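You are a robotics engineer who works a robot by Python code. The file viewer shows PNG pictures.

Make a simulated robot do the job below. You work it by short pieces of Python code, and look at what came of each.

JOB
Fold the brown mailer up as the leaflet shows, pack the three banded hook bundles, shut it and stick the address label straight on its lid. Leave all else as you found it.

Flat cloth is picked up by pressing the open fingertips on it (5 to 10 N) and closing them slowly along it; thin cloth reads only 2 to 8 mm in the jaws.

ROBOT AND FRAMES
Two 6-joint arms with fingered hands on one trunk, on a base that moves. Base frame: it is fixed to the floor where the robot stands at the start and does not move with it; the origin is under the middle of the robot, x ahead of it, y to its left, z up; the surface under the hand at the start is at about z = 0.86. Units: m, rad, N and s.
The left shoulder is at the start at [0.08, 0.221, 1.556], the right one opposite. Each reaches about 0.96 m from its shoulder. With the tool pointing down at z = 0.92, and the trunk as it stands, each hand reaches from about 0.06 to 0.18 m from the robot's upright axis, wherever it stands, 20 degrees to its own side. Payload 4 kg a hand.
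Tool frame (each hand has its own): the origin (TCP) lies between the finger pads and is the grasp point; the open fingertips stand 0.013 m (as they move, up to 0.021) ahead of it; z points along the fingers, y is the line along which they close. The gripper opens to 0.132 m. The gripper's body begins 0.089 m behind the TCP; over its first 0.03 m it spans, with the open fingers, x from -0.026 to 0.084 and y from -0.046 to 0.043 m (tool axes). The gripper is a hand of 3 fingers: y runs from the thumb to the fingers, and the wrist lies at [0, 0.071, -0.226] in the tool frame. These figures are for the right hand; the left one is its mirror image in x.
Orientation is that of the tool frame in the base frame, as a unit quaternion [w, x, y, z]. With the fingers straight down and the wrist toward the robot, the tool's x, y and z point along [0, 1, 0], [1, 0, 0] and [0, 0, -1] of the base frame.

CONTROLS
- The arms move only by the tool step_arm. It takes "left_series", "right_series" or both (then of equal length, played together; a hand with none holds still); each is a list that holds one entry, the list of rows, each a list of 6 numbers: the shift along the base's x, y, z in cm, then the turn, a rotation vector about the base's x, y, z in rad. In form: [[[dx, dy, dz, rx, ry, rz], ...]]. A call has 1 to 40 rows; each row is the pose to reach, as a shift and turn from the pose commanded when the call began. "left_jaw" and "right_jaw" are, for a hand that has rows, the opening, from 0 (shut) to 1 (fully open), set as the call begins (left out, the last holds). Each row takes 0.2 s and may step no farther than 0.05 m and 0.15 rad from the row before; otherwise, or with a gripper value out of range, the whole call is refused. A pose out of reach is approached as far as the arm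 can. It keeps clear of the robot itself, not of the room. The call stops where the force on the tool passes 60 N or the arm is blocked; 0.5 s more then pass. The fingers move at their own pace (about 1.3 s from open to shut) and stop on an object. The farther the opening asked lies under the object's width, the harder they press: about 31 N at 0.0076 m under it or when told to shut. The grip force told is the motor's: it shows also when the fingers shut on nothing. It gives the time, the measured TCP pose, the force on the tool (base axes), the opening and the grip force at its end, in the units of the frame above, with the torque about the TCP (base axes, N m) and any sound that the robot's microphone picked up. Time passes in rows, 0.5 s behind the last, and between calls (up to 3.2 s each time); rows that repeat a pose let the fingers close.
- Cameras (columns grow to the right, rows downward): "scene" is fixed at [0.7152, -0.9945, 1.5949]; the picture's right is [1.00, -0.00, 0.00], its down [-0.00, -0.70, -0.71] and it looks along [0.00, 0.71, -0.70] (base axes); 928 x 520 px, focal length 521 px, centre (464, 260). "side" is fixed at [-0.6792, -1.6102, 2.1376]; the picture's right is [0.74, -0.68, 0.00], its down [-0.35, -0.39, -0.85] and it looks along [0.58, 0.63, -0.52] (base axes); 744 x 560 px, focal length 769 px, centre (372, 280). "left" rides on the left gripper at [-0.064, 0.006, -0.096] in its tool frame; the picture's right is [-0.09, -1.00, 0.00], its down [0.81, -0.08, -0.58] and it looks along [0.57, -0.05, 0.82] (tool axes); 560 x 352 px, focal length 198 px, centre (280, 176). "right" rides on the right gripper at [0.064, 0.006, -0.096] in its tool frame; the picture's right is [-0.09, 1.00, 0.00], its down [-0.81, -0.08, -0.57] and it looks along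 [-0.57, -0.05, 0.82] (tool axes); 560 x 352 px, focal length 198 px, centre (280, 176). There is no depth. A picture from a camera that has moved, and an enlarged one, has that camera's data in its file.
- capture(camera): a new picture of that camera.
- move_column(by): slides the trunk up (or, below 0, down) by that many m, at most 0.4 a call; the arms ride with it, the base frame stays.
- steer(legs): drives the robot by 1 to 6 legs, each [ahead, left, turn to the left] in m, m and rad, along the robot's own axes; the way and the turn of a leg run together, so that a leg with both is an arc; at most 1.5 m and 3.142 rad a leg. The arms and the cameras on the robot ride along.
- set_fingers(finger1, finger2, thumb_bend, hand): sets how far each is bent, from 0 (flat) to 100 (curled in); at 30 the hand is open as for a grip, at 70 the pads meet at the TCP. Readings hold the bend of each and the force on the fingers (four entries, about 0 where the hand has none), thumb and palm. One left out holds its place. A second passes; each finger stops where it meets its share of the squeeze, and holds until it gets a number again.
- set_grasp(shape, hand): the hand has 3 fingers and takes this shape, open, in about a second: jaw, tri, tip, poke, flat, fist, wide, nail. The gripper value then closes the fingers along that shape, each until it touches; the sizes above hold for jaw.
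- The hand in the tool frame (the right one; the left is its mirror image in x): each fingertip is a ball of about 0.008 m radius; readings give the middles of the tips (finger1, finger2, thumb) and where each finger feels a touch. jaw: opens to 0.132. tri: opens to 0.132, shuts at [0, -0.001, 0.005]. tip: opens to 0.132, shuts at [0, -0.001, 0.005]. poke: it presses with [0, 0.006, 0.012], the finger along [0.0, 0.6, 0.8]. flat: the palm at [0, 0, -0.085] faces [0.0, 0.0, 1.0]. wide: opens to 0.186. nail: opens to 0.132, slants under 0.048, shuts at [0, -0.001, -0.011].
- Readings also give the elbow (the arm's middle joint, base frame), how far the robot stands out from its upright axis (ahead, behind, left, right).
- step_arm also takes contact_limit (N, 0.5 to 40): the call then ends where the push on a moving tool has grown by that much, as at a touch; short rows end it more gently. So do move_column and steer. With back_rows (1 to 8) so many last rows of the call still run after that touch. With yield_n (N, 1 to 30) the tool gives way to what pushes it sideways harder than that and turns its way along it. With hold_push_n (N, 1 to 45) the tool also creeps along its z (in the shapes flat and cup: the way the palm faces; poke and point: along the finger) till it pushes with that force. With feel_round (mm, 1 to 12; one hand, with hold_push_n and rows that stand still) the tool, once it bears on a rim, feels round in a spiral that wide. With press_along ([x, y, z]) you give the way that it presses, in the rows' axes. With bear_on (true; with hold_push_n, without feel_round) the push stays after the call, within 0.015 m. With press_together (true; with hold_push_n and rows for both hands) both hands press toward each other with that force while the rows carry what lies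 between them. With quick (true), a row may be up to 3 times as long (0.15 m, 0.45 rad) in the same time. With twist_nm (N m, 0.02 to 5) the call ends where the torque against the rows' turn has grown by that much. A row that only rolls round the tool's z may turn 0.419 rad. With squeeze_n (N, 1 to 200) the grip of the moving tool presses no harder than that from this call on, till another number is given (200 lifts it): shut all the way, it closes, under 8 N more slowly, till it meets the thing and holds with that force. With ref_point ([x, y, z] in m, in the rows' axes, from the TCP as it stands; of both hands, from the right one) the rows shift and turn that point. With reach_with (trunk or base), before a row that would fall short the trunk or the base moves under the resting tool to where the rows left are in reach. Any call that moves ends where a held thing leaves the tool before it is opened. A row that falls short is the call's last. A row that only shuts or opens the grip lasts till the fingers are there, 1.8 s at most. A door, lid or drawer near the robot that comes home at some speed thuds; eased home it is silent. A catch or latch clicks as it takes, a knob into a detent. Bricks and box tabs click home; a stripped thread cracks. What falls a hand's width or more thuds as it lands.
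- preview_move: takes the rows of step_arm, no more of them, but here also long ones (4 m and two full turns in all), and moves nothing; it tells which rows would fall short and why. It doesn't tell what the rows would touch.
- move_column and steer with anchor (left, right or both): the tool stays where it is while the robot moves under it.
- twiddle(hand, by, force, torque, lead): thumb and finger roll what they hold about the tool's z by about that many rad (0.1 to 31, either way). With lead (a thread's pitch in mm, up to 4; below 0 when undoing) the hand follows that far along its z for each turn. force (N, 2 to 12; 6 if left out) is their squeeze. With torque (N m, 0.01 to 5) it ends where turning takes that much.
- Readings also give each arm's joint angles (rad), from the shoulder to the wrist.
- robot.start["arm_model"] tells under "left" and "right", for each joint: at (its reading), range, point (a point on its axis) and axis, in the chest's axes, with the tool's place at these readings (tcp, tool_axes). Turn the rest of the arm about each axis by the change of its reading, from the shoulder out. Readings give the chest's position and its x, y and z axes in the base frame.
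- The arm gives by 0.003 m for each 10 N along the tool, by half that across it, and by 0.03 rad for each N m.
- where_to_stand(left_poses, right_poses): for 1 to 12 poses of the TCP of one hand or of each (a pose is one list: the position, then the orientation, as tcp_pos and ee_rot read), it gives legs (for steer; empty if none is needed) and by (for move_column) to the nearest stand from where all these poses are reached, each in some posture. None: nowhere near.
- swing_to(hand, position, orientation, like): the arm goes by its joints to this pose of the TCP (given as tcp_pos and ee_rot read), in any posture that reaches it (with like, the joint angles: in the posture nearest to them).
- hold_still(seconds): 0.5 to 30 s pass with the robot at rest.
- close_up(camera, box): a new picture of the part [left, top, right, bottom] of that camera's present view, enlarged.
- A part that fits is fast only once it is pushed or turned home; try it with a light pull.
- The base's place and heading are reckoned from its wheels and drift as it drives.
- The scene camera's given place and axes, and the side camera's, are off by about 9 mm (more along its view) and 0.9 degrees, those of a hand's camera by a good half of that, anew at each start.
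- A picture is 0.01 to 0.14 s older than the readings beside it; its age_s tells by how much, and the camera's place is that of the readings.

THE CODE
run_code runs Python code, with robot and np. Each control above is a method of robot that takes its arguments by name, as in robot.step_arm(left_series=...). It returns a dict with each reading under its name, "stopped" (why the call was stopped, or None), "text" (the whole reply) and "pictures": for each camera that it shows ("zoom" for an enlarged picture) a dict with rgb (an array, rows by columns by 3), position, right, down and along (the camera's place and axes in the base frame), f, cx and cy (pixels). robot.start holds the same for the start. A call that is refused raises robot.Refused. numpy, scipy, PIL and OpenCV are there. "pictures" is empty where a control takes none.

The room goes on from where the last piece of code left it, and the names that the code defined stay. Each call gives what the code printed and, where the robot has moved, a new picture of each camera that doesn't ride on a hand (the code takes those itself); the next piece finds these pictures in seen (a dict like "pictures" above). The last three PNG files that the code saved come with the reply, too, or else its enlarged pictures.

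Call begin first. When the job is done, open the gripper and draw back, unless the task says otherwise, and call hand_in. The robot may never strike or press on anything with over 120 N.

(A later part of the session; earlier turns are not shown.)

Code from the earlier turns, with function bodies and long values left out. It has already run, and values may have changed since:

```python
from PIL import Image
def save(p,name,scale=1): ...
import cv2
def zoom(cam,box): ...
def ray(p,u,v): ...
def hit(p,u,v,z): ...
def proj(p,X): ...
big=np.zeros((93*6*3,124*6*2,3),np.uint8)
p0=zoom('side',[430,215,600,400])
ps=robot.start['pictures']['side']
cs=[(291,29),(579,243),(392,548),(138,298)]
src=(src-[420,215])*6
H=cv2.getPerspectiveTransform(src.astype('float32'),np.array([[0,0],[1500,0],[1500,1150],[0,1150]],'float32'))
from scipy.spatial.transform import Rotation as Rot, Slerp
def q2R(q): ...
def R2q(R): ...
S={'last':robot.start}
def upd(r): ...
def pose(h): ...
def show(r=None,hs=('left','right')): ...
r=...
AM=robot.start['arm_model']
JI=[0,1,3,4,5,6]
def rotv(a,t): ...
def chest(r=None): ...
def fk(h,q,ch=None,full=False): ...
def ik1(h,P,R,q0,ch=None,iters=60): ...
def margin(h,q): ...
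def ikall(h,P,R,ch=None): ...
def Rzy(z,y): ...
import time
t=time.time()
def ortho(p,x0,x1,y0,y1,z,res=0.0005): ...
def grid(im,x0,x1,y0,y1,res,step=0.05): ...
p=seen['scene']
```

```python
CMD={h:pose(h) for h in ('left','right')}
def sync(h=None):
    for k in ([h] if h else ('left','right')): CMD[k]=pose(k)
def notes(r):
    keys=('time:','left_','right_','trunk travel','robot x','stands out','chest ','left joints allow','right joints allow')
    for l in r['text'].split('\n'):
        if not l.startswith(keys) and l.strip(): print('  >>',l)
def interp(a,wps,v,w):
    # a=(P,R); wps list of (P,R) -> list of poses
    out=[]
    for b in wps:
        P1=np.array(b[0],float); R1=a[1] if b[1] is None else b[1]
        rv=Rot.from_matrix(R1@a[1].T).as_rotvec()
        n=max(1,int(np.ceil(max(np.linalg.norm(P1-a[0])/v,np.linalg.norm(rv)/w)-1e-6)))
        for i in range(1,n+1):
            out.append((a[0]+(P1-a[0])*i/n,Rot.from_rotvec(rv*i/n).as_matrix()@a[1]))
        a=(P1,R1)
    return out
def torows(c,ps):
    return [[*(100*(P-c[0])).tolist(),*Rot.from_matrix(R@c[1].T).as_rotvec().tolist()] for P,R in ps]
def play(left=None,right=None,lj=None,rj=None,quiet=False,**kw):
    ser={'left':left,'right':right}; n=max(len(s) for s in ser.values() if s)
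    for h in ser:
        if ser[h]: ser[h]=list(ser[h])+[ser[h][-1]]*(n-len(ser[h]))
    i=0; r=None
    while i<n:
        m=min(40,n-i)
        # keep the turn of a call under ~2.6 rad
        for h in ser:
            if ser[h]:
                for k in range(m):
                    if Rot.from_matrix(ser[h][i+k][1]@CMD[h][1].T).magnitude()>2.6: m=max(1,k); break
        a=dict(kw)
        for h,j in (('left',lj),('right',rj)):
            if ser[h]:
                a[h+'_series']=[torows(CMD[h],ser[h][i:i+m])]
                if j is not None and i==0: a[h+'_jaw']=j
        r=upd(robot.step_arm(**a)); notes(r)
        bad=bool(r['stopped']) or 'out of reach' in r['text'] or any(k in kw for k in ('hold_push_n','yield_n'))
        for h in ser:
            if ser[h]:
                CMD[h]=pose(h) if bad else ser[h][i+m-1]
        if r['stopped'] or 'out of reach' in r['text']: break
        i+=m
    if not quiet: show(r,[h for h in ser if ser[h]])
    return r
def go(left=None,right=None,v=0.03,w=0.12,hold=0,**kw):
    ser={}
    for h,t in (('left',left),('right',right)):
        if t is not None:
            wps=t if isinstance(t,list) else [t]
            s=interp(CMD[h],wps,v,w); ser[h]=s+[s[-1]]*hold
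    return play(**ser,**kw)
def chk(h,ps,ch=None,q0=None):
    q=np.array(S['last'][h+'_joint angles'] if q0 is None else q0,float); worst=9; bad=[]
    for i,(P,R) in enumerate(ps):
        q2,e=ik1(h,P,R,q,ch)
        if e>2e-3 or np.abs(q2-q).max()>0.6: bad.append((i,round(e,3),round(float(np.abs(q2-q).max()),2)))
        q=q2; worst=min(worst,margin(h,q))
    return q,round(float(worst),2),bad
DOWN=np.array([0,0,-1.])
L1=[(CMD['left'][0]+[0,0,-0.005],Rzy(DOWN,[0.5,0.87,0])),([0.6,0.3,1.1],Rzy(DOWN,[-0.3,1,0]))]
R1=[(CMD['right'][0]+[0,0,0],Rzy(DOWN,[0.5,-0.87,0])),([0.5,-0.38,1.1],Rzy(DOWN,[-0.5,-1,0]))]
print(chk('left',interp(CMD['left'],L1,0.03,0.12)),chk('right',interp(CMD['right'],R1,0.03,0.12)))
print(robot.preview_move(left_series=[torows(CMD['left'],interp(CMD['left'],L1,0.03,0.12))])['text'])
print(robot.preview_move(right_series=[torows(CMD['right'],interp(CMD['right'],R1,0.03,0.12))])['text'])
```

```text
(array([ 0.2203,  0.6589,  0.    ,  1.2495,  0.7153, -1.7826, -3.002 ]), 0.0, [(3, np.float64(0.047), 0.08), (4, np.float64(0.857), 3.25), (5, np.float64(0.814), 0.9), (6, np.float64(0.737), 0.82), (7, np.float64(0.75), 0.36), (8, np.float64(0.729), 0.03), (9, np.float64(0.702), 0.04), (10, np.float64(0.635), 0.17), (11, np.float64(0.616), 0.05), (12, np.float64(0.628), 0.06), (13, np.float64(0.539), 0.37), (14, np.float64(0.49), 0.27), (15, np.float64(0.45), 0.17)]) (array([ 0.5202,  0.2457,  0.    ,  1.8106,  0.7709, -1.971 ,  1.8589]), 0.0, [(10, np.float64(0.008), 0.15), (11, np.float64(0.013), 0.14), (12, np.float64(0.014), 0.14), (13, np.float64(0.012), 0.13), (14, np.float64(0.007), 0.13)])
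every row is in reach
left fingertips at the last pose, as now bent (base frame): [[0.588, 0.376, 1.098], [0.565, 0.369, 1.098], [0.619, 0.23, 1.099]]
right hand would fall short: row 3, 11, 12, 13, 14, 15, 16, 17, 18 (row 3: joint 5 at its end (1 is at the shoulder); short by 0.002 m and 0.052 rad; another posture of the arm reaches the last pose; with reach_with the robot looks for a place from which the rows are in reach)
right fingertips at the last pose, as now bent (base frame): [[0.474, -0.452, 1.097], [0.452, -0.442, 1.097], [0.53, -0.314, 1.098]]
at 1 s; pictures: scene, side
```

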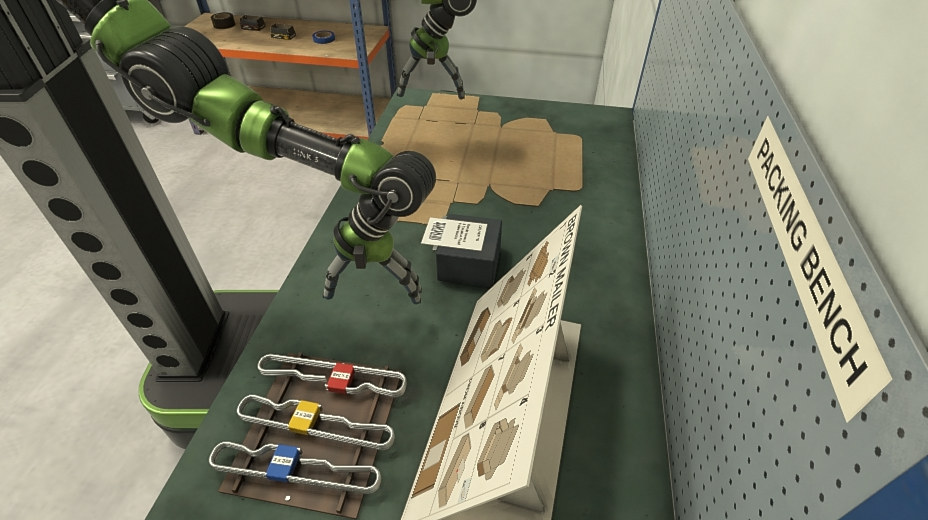

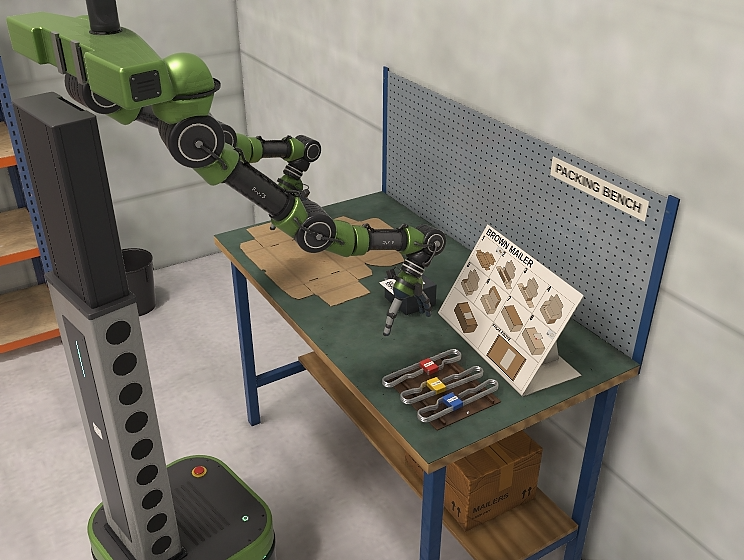

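```python
def prev(h,wps,v=0.03,w=0.12):
    ps=interp(CMD[h],wps if isinstance(wps,list) else [wps],v,w)
    t=robot.preview_move(**{h+'_series':[torows(CMD[h],ps)]})['text']
    print(h,t.split('\n')[0]); return 'every row' in t
zt=[0.35,0,-1]
R1=[(CMD['right'][0]+[-0.02,0,0.03],Rzy(zt,[1,0,0])),([0.52,-0.4,1.02],Rzy(zt,[0.5,-0.87,0])),([0.45,-0.42,1.12],Rzy(zt,[-0.5,-1,0]))]
L1=[(CMD['left'][0]+[0,0,0.02],Rzy(zt,[1,0,0])),([0.62,0.25,1.05],Rzy(zt,[0.5,0.87,0])),([0.55,0.35,1.12],Rzy(zt,[-0.3,1,0]))]
if prev('left',L1) and prev('right',R1):
    r=go(left=L1,right=R1)
    print(r['left_joint angles'],r['right_joint angles'])
```

```text
left left hand would fall short: row 1, 2, 3, 4, 5, 6, 7, 8, 9, 10, 11, 12, 13, 14, 15, 16, 17, 18, 19 (row 1: joint 5 at its end (1 is at the shoulder); short by 0.007 m and 0.105 rad; another posture of the arm reaches the last pose; with reach_with the robot looks for a place from which the rows are in reach)
at 1 s; pictures: scene, side
```

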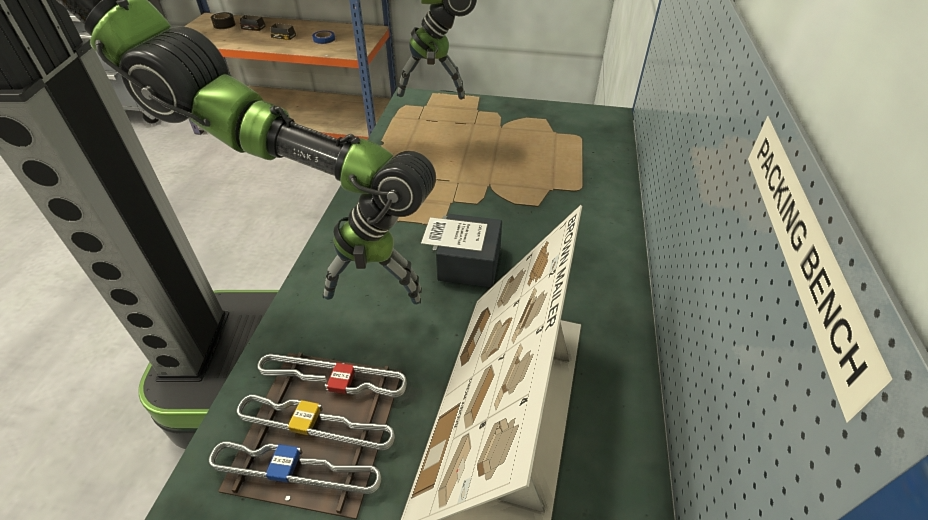

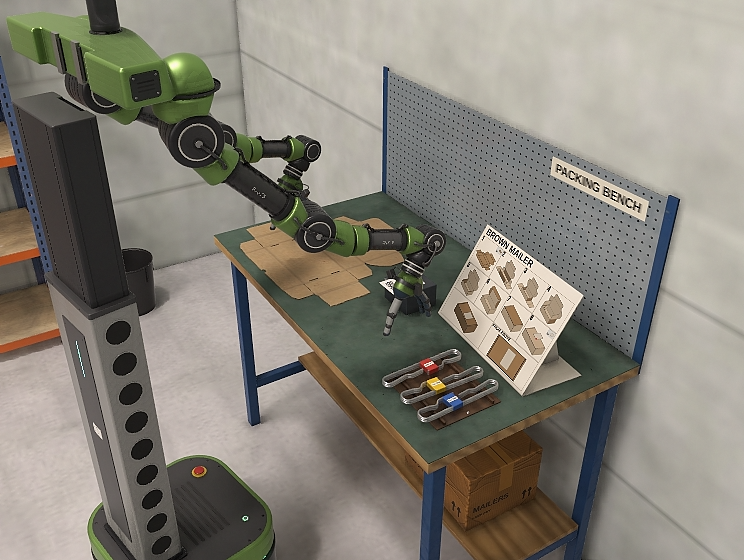

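```python
def ik1(h,P,R,q0,ch=None,iters=60,clip=False):
    q=np.array(q0,float); rg=np.array(AM[h]['range'])
    for it in range(iters):
        p,Rt,pts,axs=fk(h,q,ch,True)
        e=np.r_[P-p,0.3*Rot.from_matrix(R@Rt.T).as_rotvec()]
        if np.linalg.norm(e)<2e-4: break
        A=np.array(axs); J=np.vstack([np.cross(A,p-np.array(pts)).T,0.3*A.T])
        dq=J.T@np.linalg.solve(J@J.T+2e-5*np.eye(6),e)
        n=np.abs(dq).max()
        if n>0.3: dq*=0.3/n
        q[JI]+=dq; q[3]=max(q[3],0.0)
        if clip: q=np.clip(q,rg[:,0],rg[:,1])
    return q,np.linalg.norm(e)
def trace(h,wps,v=0.03,w=0.12,every=1):
    q=np.array(S['last'][h+'_joint angles'])
    for i,(P,R) in enumerate(interp(CMD[h],wps if isinstance(wps,list) else [wps],v,w)):
        q,e=ik1(h,P,R,q)
        if i%every==0: print(i,q[JI].round(2),round(e,3))
trace('left',L1,every=2)
print()
trace('left',[(CMD['left'][0]+[0,0,-0.005],Rzy(DOWN,[0.5,0.87,0])),([0.6,0.3,1.1],Rzy(DOWN,[-0.3,1,0]))],every=2)
```

```text
0 [-0.01  0.72  0.78  0.01 -2.08  0.01] 0.0
2 [-0.01  0.51  1.19  0.   -2.06  0.01] 0.0
4 [ 0.03  0.49  1.25  0.16 -2.08  0.23] 0.0
6 [ 0.08  0.46  1.31  0.32 -2.07  0.46] 0.0
8 [ 0.12  0.42  1.38  0.46 -2.04  0.68] 0.0
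10 [ 0.16  0.38  1.46  0.58 -1.98  0.89] 0.0
12 [ 0.22  0.33  1.56  0.68 -1.93  1.08] 0.0
14 [ 0.31  0.27  1.68  0.76 -1.9   1.26] 0.0
16 [ 0.39  0.23  1.79  0.82 -1.87  1.43] 0.0
18 [ 0.48  0.19  1.89  0.87 -1.82  1.59] 0.0

0 [ 0.    0.99  0.21  0.08 -1.9   0.11] 0.0
2 [ 0.03  1.06  0.04  0.21 -1.78  0.29] 0.0
4 [ 0.03  6.74  0.    2.95 -2.78 -2.83] 0.836
6 [ 0.07  7.05  0.64  0.48 -1.92 -5.49] 0.0
8 [ 0.09  6.98  0.76  0.58 -1.86 -5.27] 0.0
10 [ 0.15  6.86  1.06  0.66 -1.9  -5.01] 0.0
12 [ 0.2   6.79  1.28  0.72 -1.9  -4.77] 0.0
14 [ 0.26  6.73  1.46  0.74 -1.88 -4.55] 0.0
at 1 s; pictures: none, as the robot has not moved
```

```python
def jpath(h,target,v=0.035,w=0.12,qt=None,verbose=True):
    P,R=np.array(target[0],float),target[1]
    q0=np.array(S['last'][h+'_joint angles'],float)
    if qt is None:
        sols=ikall(h,P,R)
        sols=[s for s in sols if margin(h,s)>-0.02]
        if not sols: print('no IK'); return None
        qt=min(sols,key=lambda s:np.abs(s-q0).sum())
    if verbose: print(h,'qt',qt[JI].round(2))
    dense=[fk(h,q0+(qt-q0)*s) for s in np.linspace(0,1,201)]
    # blend model error away
    e0=CMD[h][0]-dense[0][0]; r0=Rot.from_matrix(CMD[h][1]@dense[0][1].T).as_rotvec()
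    dense=[(p+e0*(1-s),Rot.from_rotvec(r0*(1-s)).as_matrix()@Rm) for (p,Rm),s in zip(dense,np.linspace(0,1,201))]
    dense[-1]=(P,R)
    out=[]; last=dense[0]
    for i in range(1,201):
        if i==200: out.append(dense[i]); break
        n=dense[i+1]
        if np.linalg.norm(n[0]-last[0])>v or Rot.from_matrix(n[1]@last[1].T).magnitude()>w:
            out.append(dense[i]); last=dense[i]
    if verbose:
        A=np.array([o[0] for o in out]); print('  path box',A.min(0),A.max(0),len(out))
    return out
def ikall(h,P,R,ch=None):
    out=[]; rg=np.array(AM[h]['range'])
    for j4 in (0.7,-0.7,2.4,-2.4):
      for j5 in (-1.4,1.4):
        for j6 in (0,2.1,-2.1):
            q,e=ik1(h,np.array(P,float),R,[0,0.5,0,1.1,j4,j5,j6],ch,25)
            q=(q+np.pi)%(2*np.pi)-np.pi
            if e<1e-3 and margin(h,q)>-0.1 and not any(np.abs(q-o).max()<0.05 for o in out): out.append(q)
    return out
def prevp(h,ps):
    t=robot.preview_move(**{h+'_series':[torows(CMD[h],ps[:40])]})['text']
    print(h,t.split('\n')[0]); return 'every row' in t
pl=jpath('left',([0.55,0.35,1.12],Rzy(zt,[-0.3,1,0])))
pr=jpath('right',([0.45,-0.42,1.12],Rzy(zt,[-0.5,-1,0])))
if prevp('left',pl) and prevp('right',pr):
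    r=play(left=pl,right=pr); print(r['left_joint angles'],r['right_joint angles'])
```

```text
left qt [ 0.48  0.19  1.89  0.87 -1.82  1.59]
  path box [0.55   0.227  0.9936] [0.6689 0.3537 1.12  ] 17
right qt [ 0.78  0.06  2.04  0.98 -1.94  1.57]
  path box [ 0.45   -0.4659  0.9432] [ 0.5776 -0.4066  1.12  ] 19
left every row is in reach
right every row is in reach
left p [0.5453 0.3515 1.1223] y [-0.26   0.961 -0.091] z [ 0.332  0.001 -0.943] F [0.2, -0.3, 1.2] op 0.1317 g 0.0
right p [ 0.4455 -0.4222  1.123 ] y [-0.402 -0.905 -0.141] z [ 0.328  0.002 -0.945] F [0.2, -0.1, -0.1] op 0.1318 g 0.1
[0.49, 0.178, 0.0, 1.913, 0.878, -1.833, 1.593] [0.792, 0.059, 0.0, 2.056, 0.986, -1.955, 1.578]
at 6 s; pictures: scene, side
```

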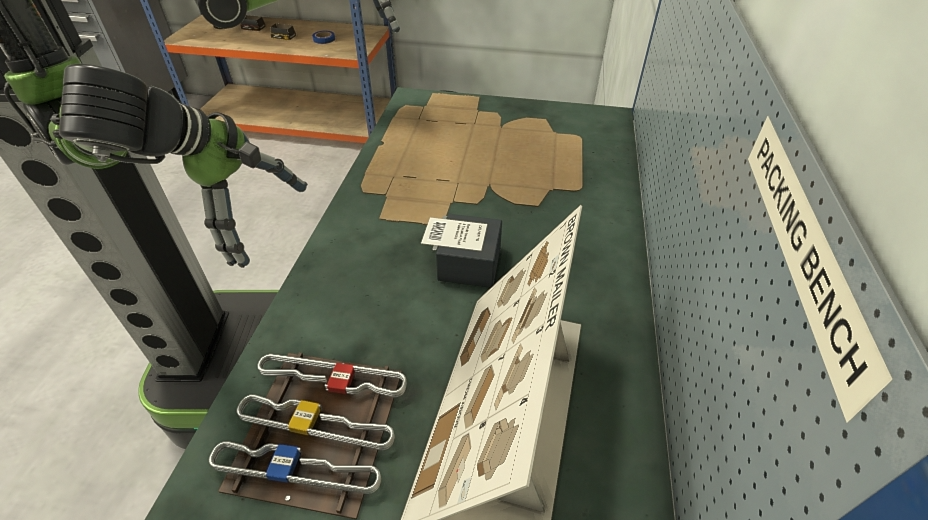

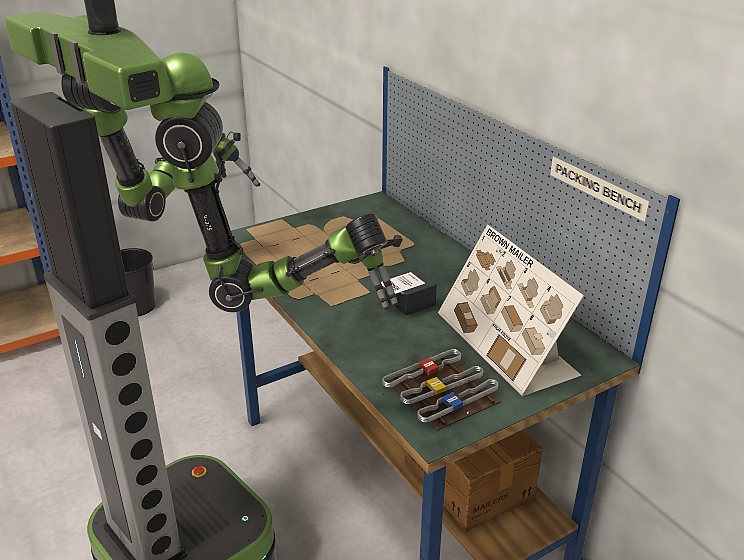

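```python
def mosaic(cam,box,k=5):
    # returns a pseudo picture at k times magnification
    base=robot.start['pictures'][cam] if cam in ('scene','side') else robot.capture(camera=cam)['pictures'][cam]
    Hh,Ww=base['rgb'].shape[:2]; tw,th=Ww//k-4,Hh//k-4
    l,t,r_,b=box; out=np.zeros((int((b-t)*k),int((r_-l)*k),3),np.uint8)
    U,V=np.meshgrid(l+(np.arange(out.shape[1])+.5)/k,t+(np.arange(out.shape[0])+.5)/k)
    for x in np.arange(l,r_,tw):
        for y in np.arange(t,b,th):
            bx=[max(0,x-1),max(0,y-1),min(Ww,x+tw+1),min(Hh,y+th+1)]
            p=zoom(cam,[float(a) for a in bx])
            s=p['f']/base['f']; u=((U-base['cx'])*s+p['cx']-.5).astype('float32'); v=((V-base['cy'])*s+p['cy']-.5).astype('float32')
            m=(U>=x)&(U<x+tw)&(V>=y)&(V<y+th)
            out[m]=cv2.remap(np.asarray(p['rgb']).astype('uint8'),u,v,cv2.INTER_LINEAR,borderMode=cv2.BORDER_REPLICATE)[m]
    q={k_:base[k_] for k_ in ('position','right','down','along')}
    q.update(rgb=out,f=base['f']*k,cx=(base['cx']-l)*k,cy=(base['cy']-t)*k); return q
M0=mosaic('scene',[340,80,600,300],5)
Image.fromarray(grid(ortho(M0,0.4,1.08,-0.3,0.54,0.863,0.0005),0.4,1.08,-0.3,0.54,0.0005,0.1)).save('a.png')
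ims=[]
for sh in ('jaw','nail','poke','flat'):
    r=upd(robot.set_grasp(shape=sh,hand='right')); print(sh,r['right_fingertips'],r['right_bend'],r['right_opening'])
    ims.append(np.asarray(zoom('scene',[150,110,330,290])['rgb']))
print([i.shape for i in ims])
Image.fromarray(np.vstack([np.hstack(ims[:2]),np.hstack(ims[2:])]).astype('uint8')).save('b.png')
```

```text
jaw [[0.0123, 0.074, 0.005], [-0.0113, 0.0743, 0.0052], [-0.0002, -0.0746, 0.0046]] [30.0, 30.0, 30.0] 0.1318
nail [[0.0123, 0.074, 0.005], [-0.0113, 0.0743, 0.0052], [-0.0002, -0.0746, 0.0046]] [30.0, 30.0, 30.0] 0.1318
poke [[0.0121, 0.0137, -0.0209], [-0.0116, 0.0138, -0.0217], [-0.0005, 0.0271, -0.0119]] [74.0, 74.0, 71.0] 0.0001
flat [[0.0121, 0.0114, 0.0146], [-0.0124, 0.0109, 0.0147], [0.0, 0.0201, 0.0031]] [64.0, 64.0, 6.0] 0.1261
[(520, 928, 3), (520, 928, 3), (520, 928, 3), (520, 928, 3)]
at 10 s; pictures: scene, side, a.png, b.png
```

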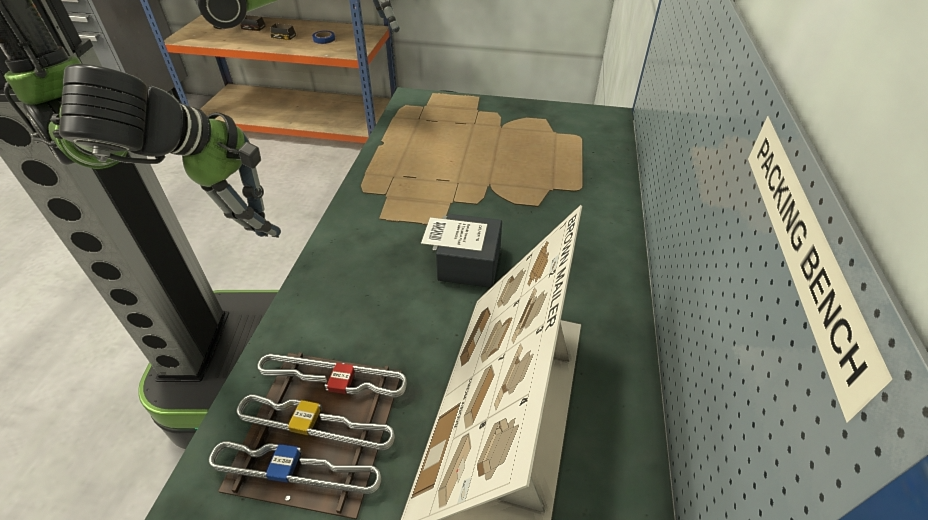

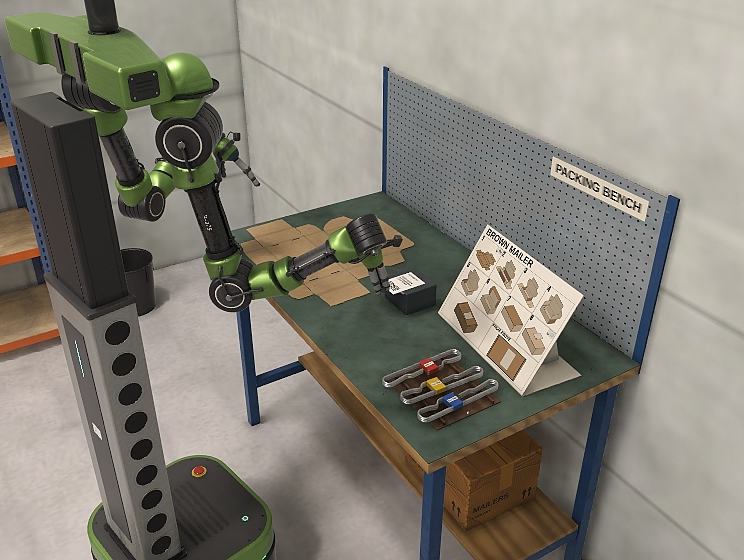

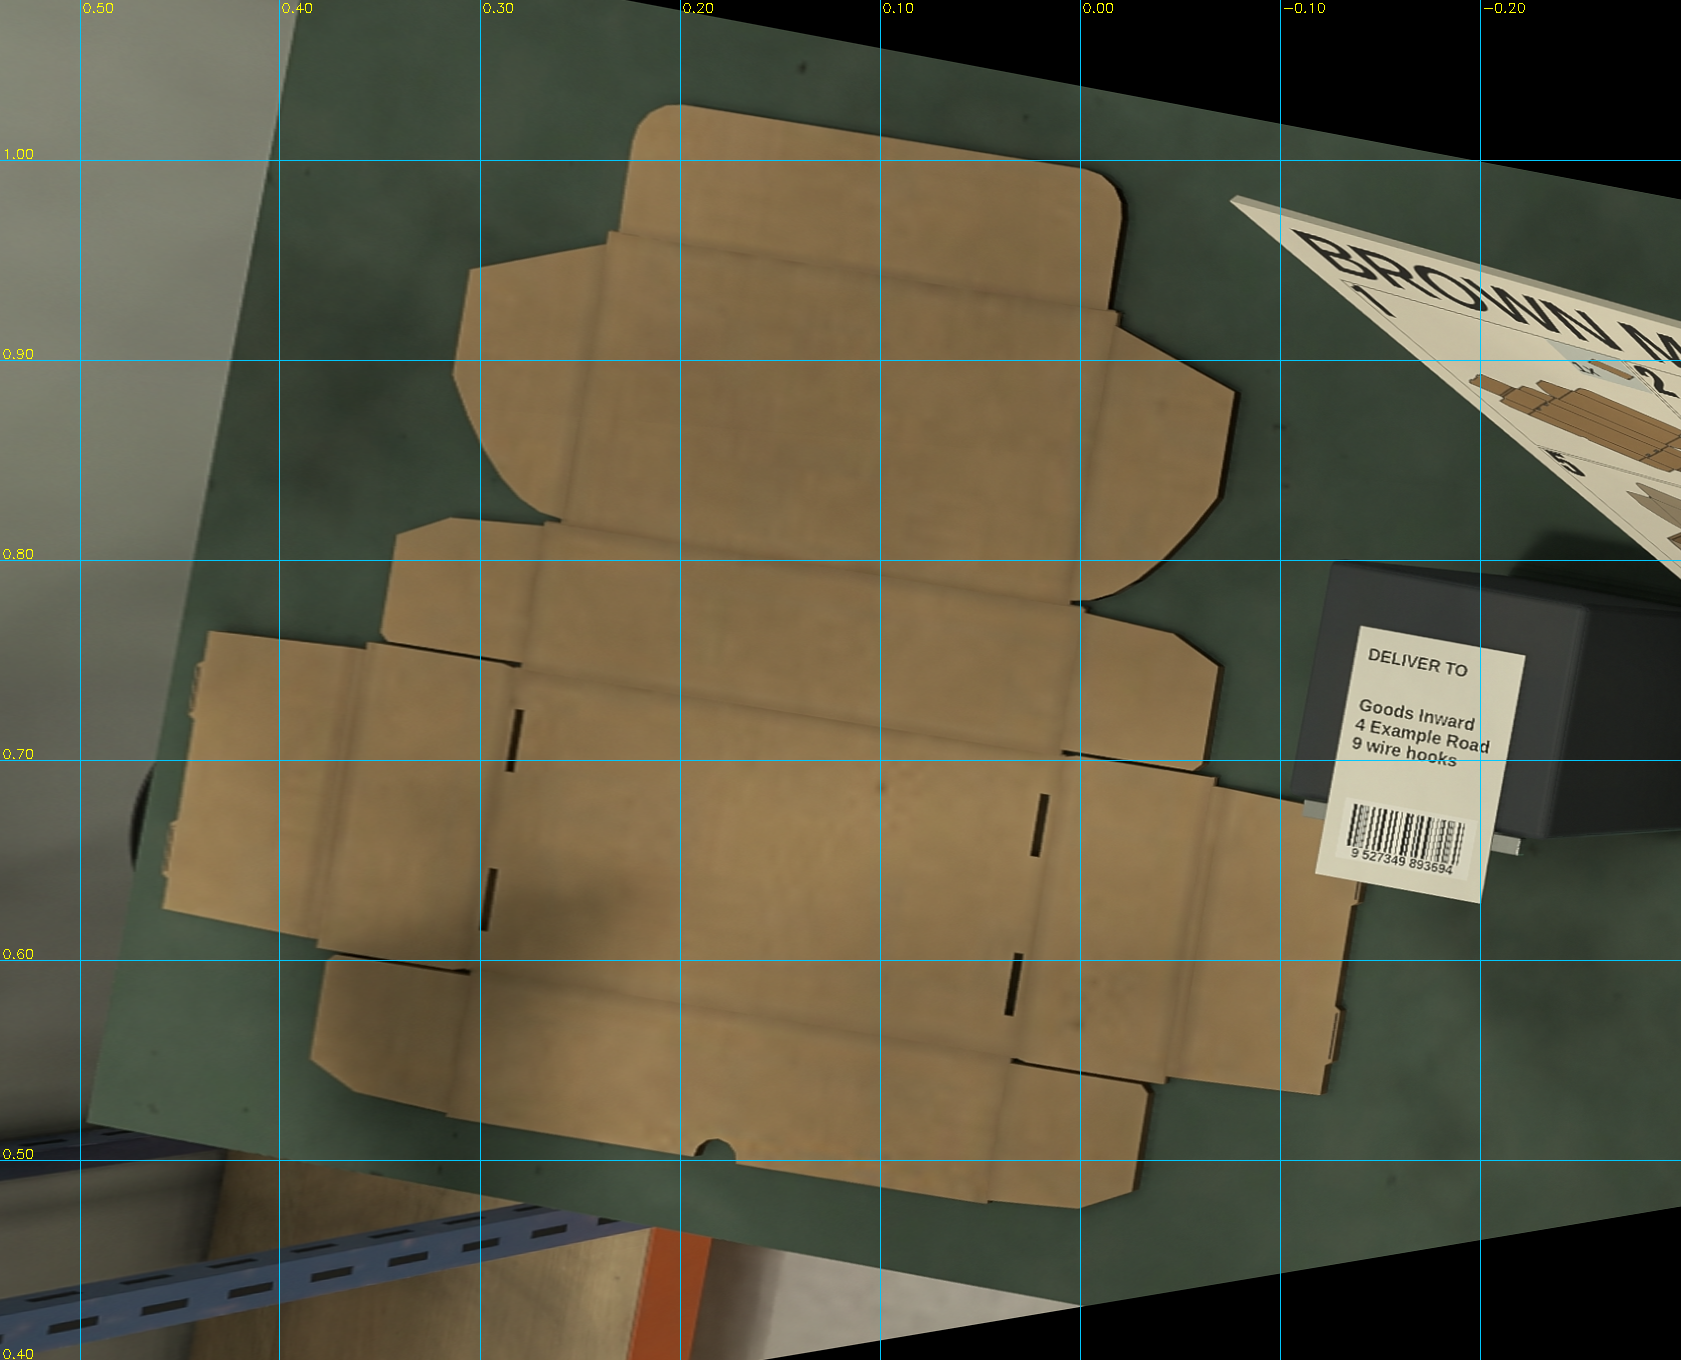

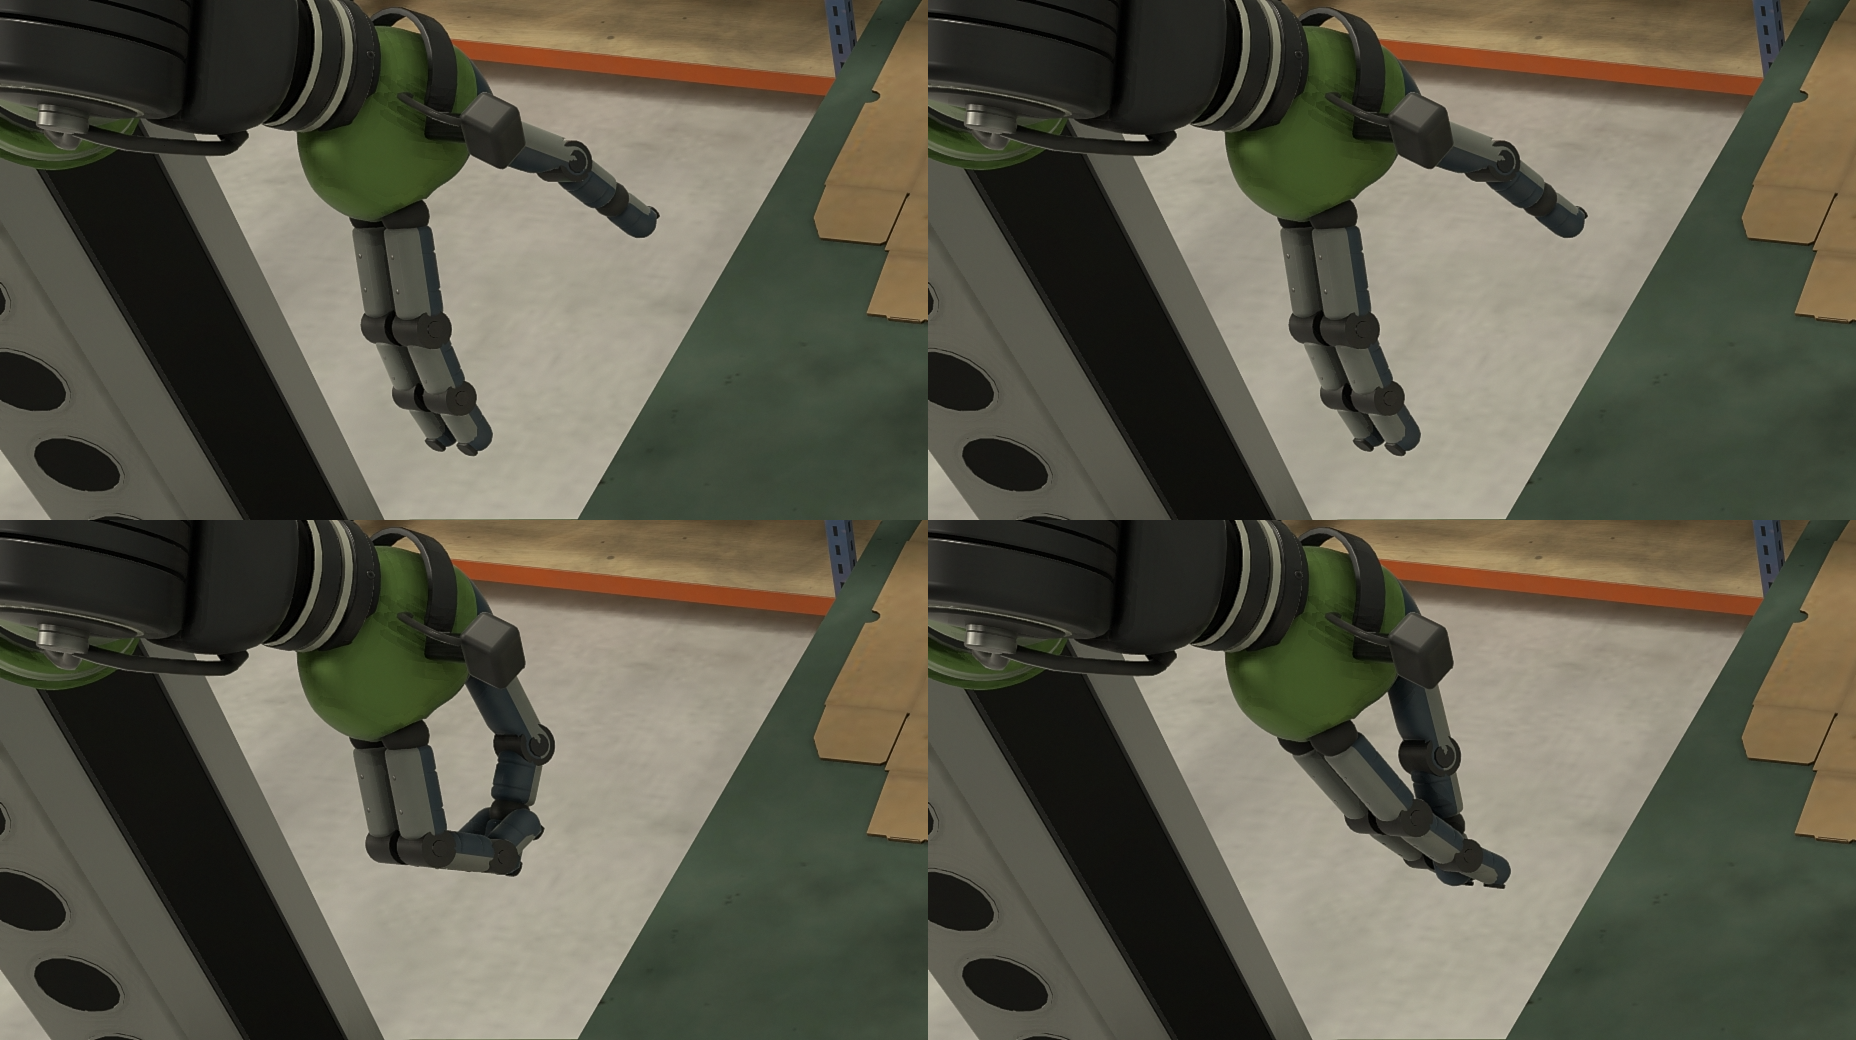

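```python
r=upd(robot.set_grasp(shape='jaw',hand='right')); print(r['right_fingertips'])
Pc=np.array([0.55,-0.42,1.15]); cam=robot.start['pictures']['scene']['position']
xv=(cam-Pc)/np.linalg.norm(cam-Pc); z0=DOWN-xv*(DOWN@xv); z0/=np.linalg.norm(z0); y0=np.cross(z0,xv)
Rv=np.stack([xv,y0,z0],1)@rotv([1,0,0],0.5); print(Rv)
pr=jpath('right',(Pc,Rv))
if prevp('right',pr): play(right=pr)
def profile(h='right',cam='scene',res=0.0002):
    P,R=pose(h); c=proj(robot.start['pictures'][cam],P-0.04*R[:,2])
    p=zoom(cam,[float(c[0]-100),float(c[1]-60),float(c[0]+100),float(c[1]+60)])
    ys=np.arange(-0.11,0.11,res); zs=np.arange(-0.11,0.04,res)
    Z,Y=np.meshgrid(zs,ys,indexing='ij'); X=P+Y[...,None]*R[:,1]+Z[...,None]*R[:,2]
    uv=proj(p,X).astype('float32'); im=cv2.remap(np.asarray(p['rgb']).astype('uint8'),uv[...,0]-.5,uv[...,1]-.5,cv2.INTER_CUBIC)
    for y in np.arange(-0.1,0.101,0.02):
        for z in np.arange(-0.1,0.03,0.02): cv2.circle(im,(int((y+0.11)/res),int((z+0.11)/res)),2,(255,255,0),-1)
    for t in S['last'][h+'_fingertips']: cv2.circle(im,(int((t[1]+0.11)/res),int((t[2]+0.11)/res)),int(0.008/res),(255,0,0),1)
    return im
def jaw(h,val,rows=1,**kw):
    return play(**{h:[CMD[h]]*rows,h[0]+'j':val},quiet=True,**kw)
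ims=[]
ims.append(profile())
r=jaw('right',0.0); print(r['right_fingertips'],r['right_opening']); ims.append(profile())
r=upd(robot.set_grasp(shape='nail',hand='right'))
r=jaw('right',0.3); print(r['right_fingertips'],r['right_opening']); ims.append(profile())
r=jaw('right',0.0); print(r['right_fingertips'],r['right_opening']); ims.append(profile())
Image.fromarray(np.vstack([np.hstack(ims[:2]),np.hstack(ims[2:])]).astype('uint8')).save('b.png')
```

```text
[[0.0127, 0.0684, 0.0081], [-0.0116, 0.0691, 0.0084], [0.0005, -0.0697, 0.008]]
[[ 0.2217 -0.7643  0.6056]
 [-0.771  -0.5176 -0.3711]
 [ 0.597  -0.3846 -0.704 ]]
right qt [ 0.5  -0.12  2.11  0.7  -0.89  1.81]
  path box [ 0.4706 -0.42    1.1186] [ 0.55   -0.4166  1.15  ] 7
right every row is in reach
right p [ 0.5465 -0.4204  1.1515] y [-0.766 -0.518 -0.381] z [ 0.602 -0.369 -0.708] F [-0.6, 0.8, 0.1] op 0.1321 g 0.0
[[0.0122, 0.0029, 0.0044], [-0.0117, 0.0028, 0.0035], [-0.0003, -0.0012, 0.0017]] 0.0001
[[0.0115, 0.0269, -0.0114], [-0.0118, 0.0271, -0.0112], [0.0004, -0.0287, -0.0118]] 0.039
[[0.0124, 0.0009, -0.013], [-0.0127, 0.0011, -0.0143], [0.0, -0.0002, -0.0162]] 0.0
at 24 s; pictures: scene, side
```

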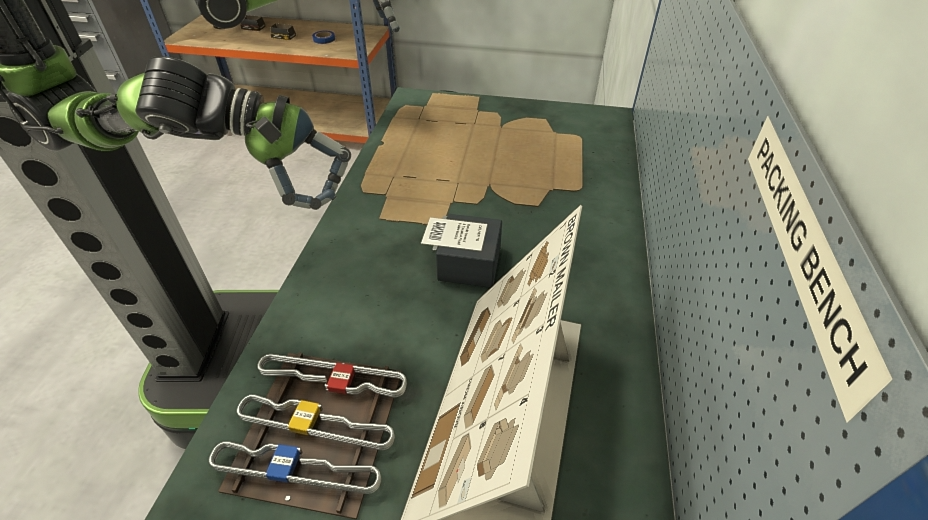

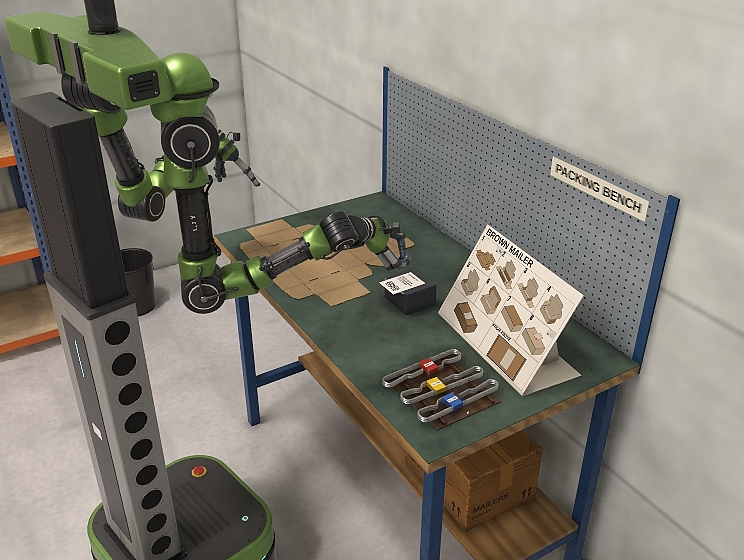

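View /workdir/runs/start0/b.png

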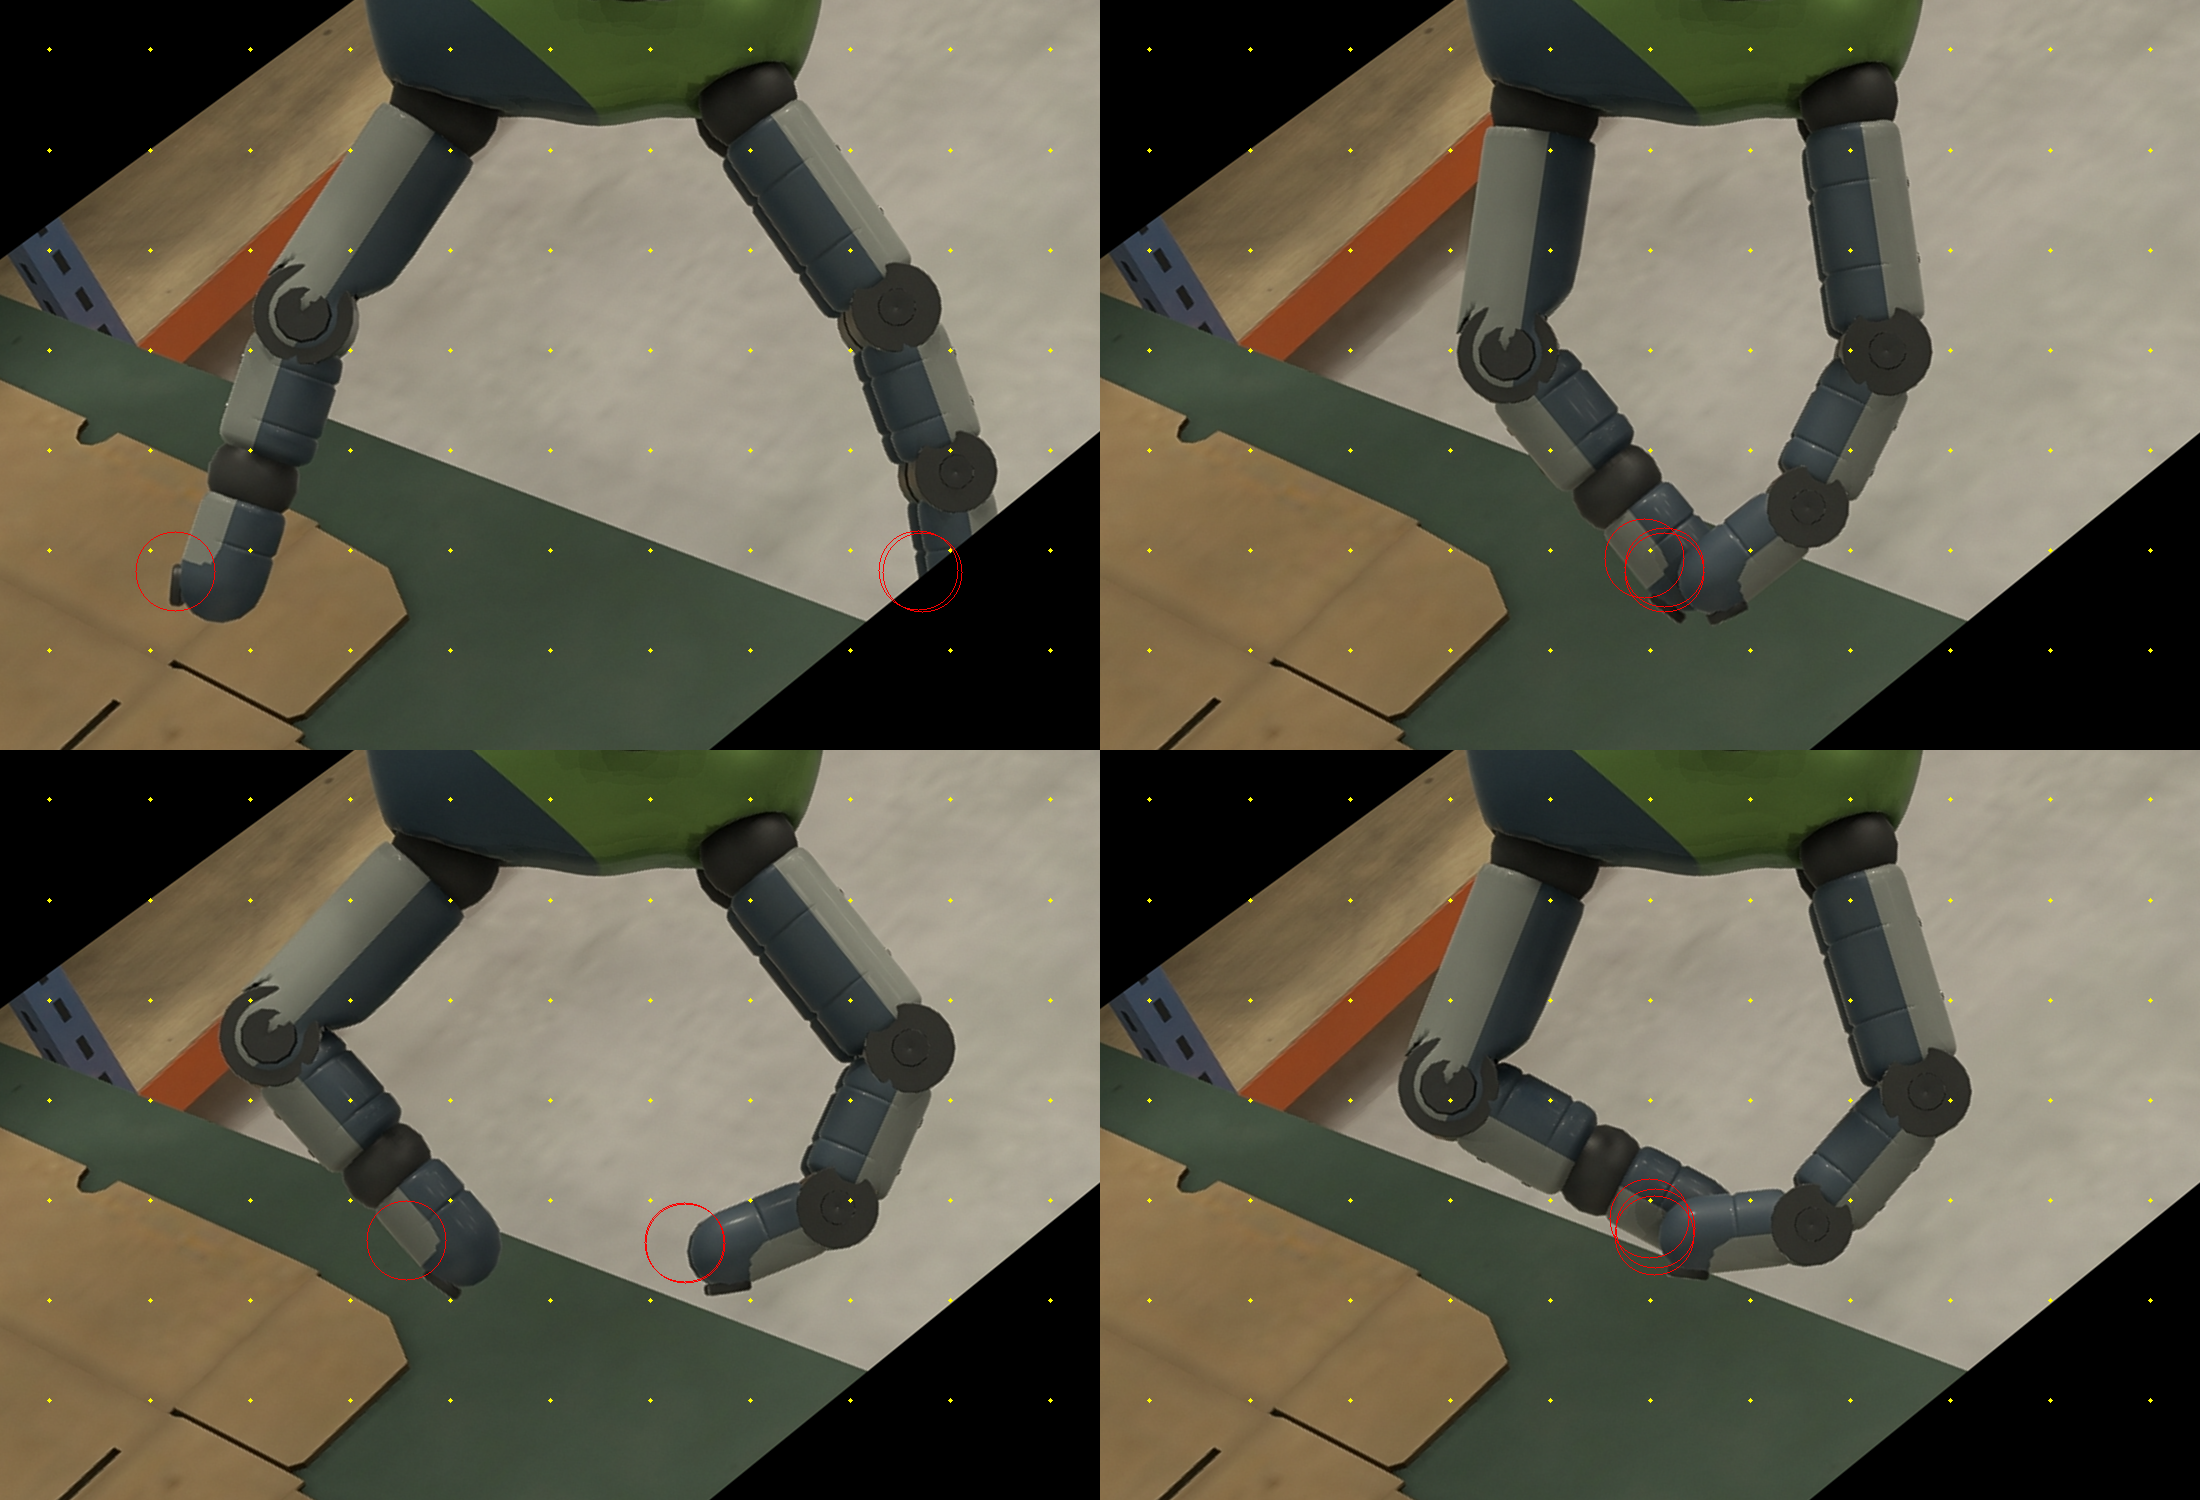

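```python
r=upd(robot.set_grasp(shape='jaw',hand='right')); r=jaw('right',1.0)
pr=jpath('right',([0.5,-0.3,1.15],Rzy([0.4,0,-1],[-0.5,-1,0])))
if prevp('right',pr): play(right=pr)
r=upd(robot.steer(legs=[[0.0,0.0,-0.178],[0.03,0.265,0.0]])); notes(r); sync(); show(r); print(r['robot x, y, heading'],r['chest position'],r['trunk travel left (down, up)'])
```

```text
right qt [ 0.44  0.01  2.18  0.87 -1.73  1.8 ]
  path box [ 0.5    -0.398   1.1451] [ 0.5498 -0.3     1.15  ] 7
right every row is in reach
right p [ 0.4967 -0.3004  1.1533] y [-0.393 -0.906 -0.158] z [ 0.374 -0.001 -0.927] F [0.0, -0.9, 0.2] op 0.1307 g 0.0
left p [0.6745 0.4997 1.1217] y [-0.086  0.992 -0.091] z [ 0.327 -0.058 -0.943] F [-1.0, -0.5, -0.2] op 0.1317 g 0.0
right p [ 0.5107 -0.1334  1.1529] y [-0.547 -0.822 -0.154] z [ 0.364 -0.068 -0.929] F [-0.4, -0.5, -0.1] op 0.1307 g 0.0
[0.0767, 0.247, -0.179] [0.0785, 0.2498, 1.555] [-0.807, 0.033]
at 32 s; pictures: scene, side
```

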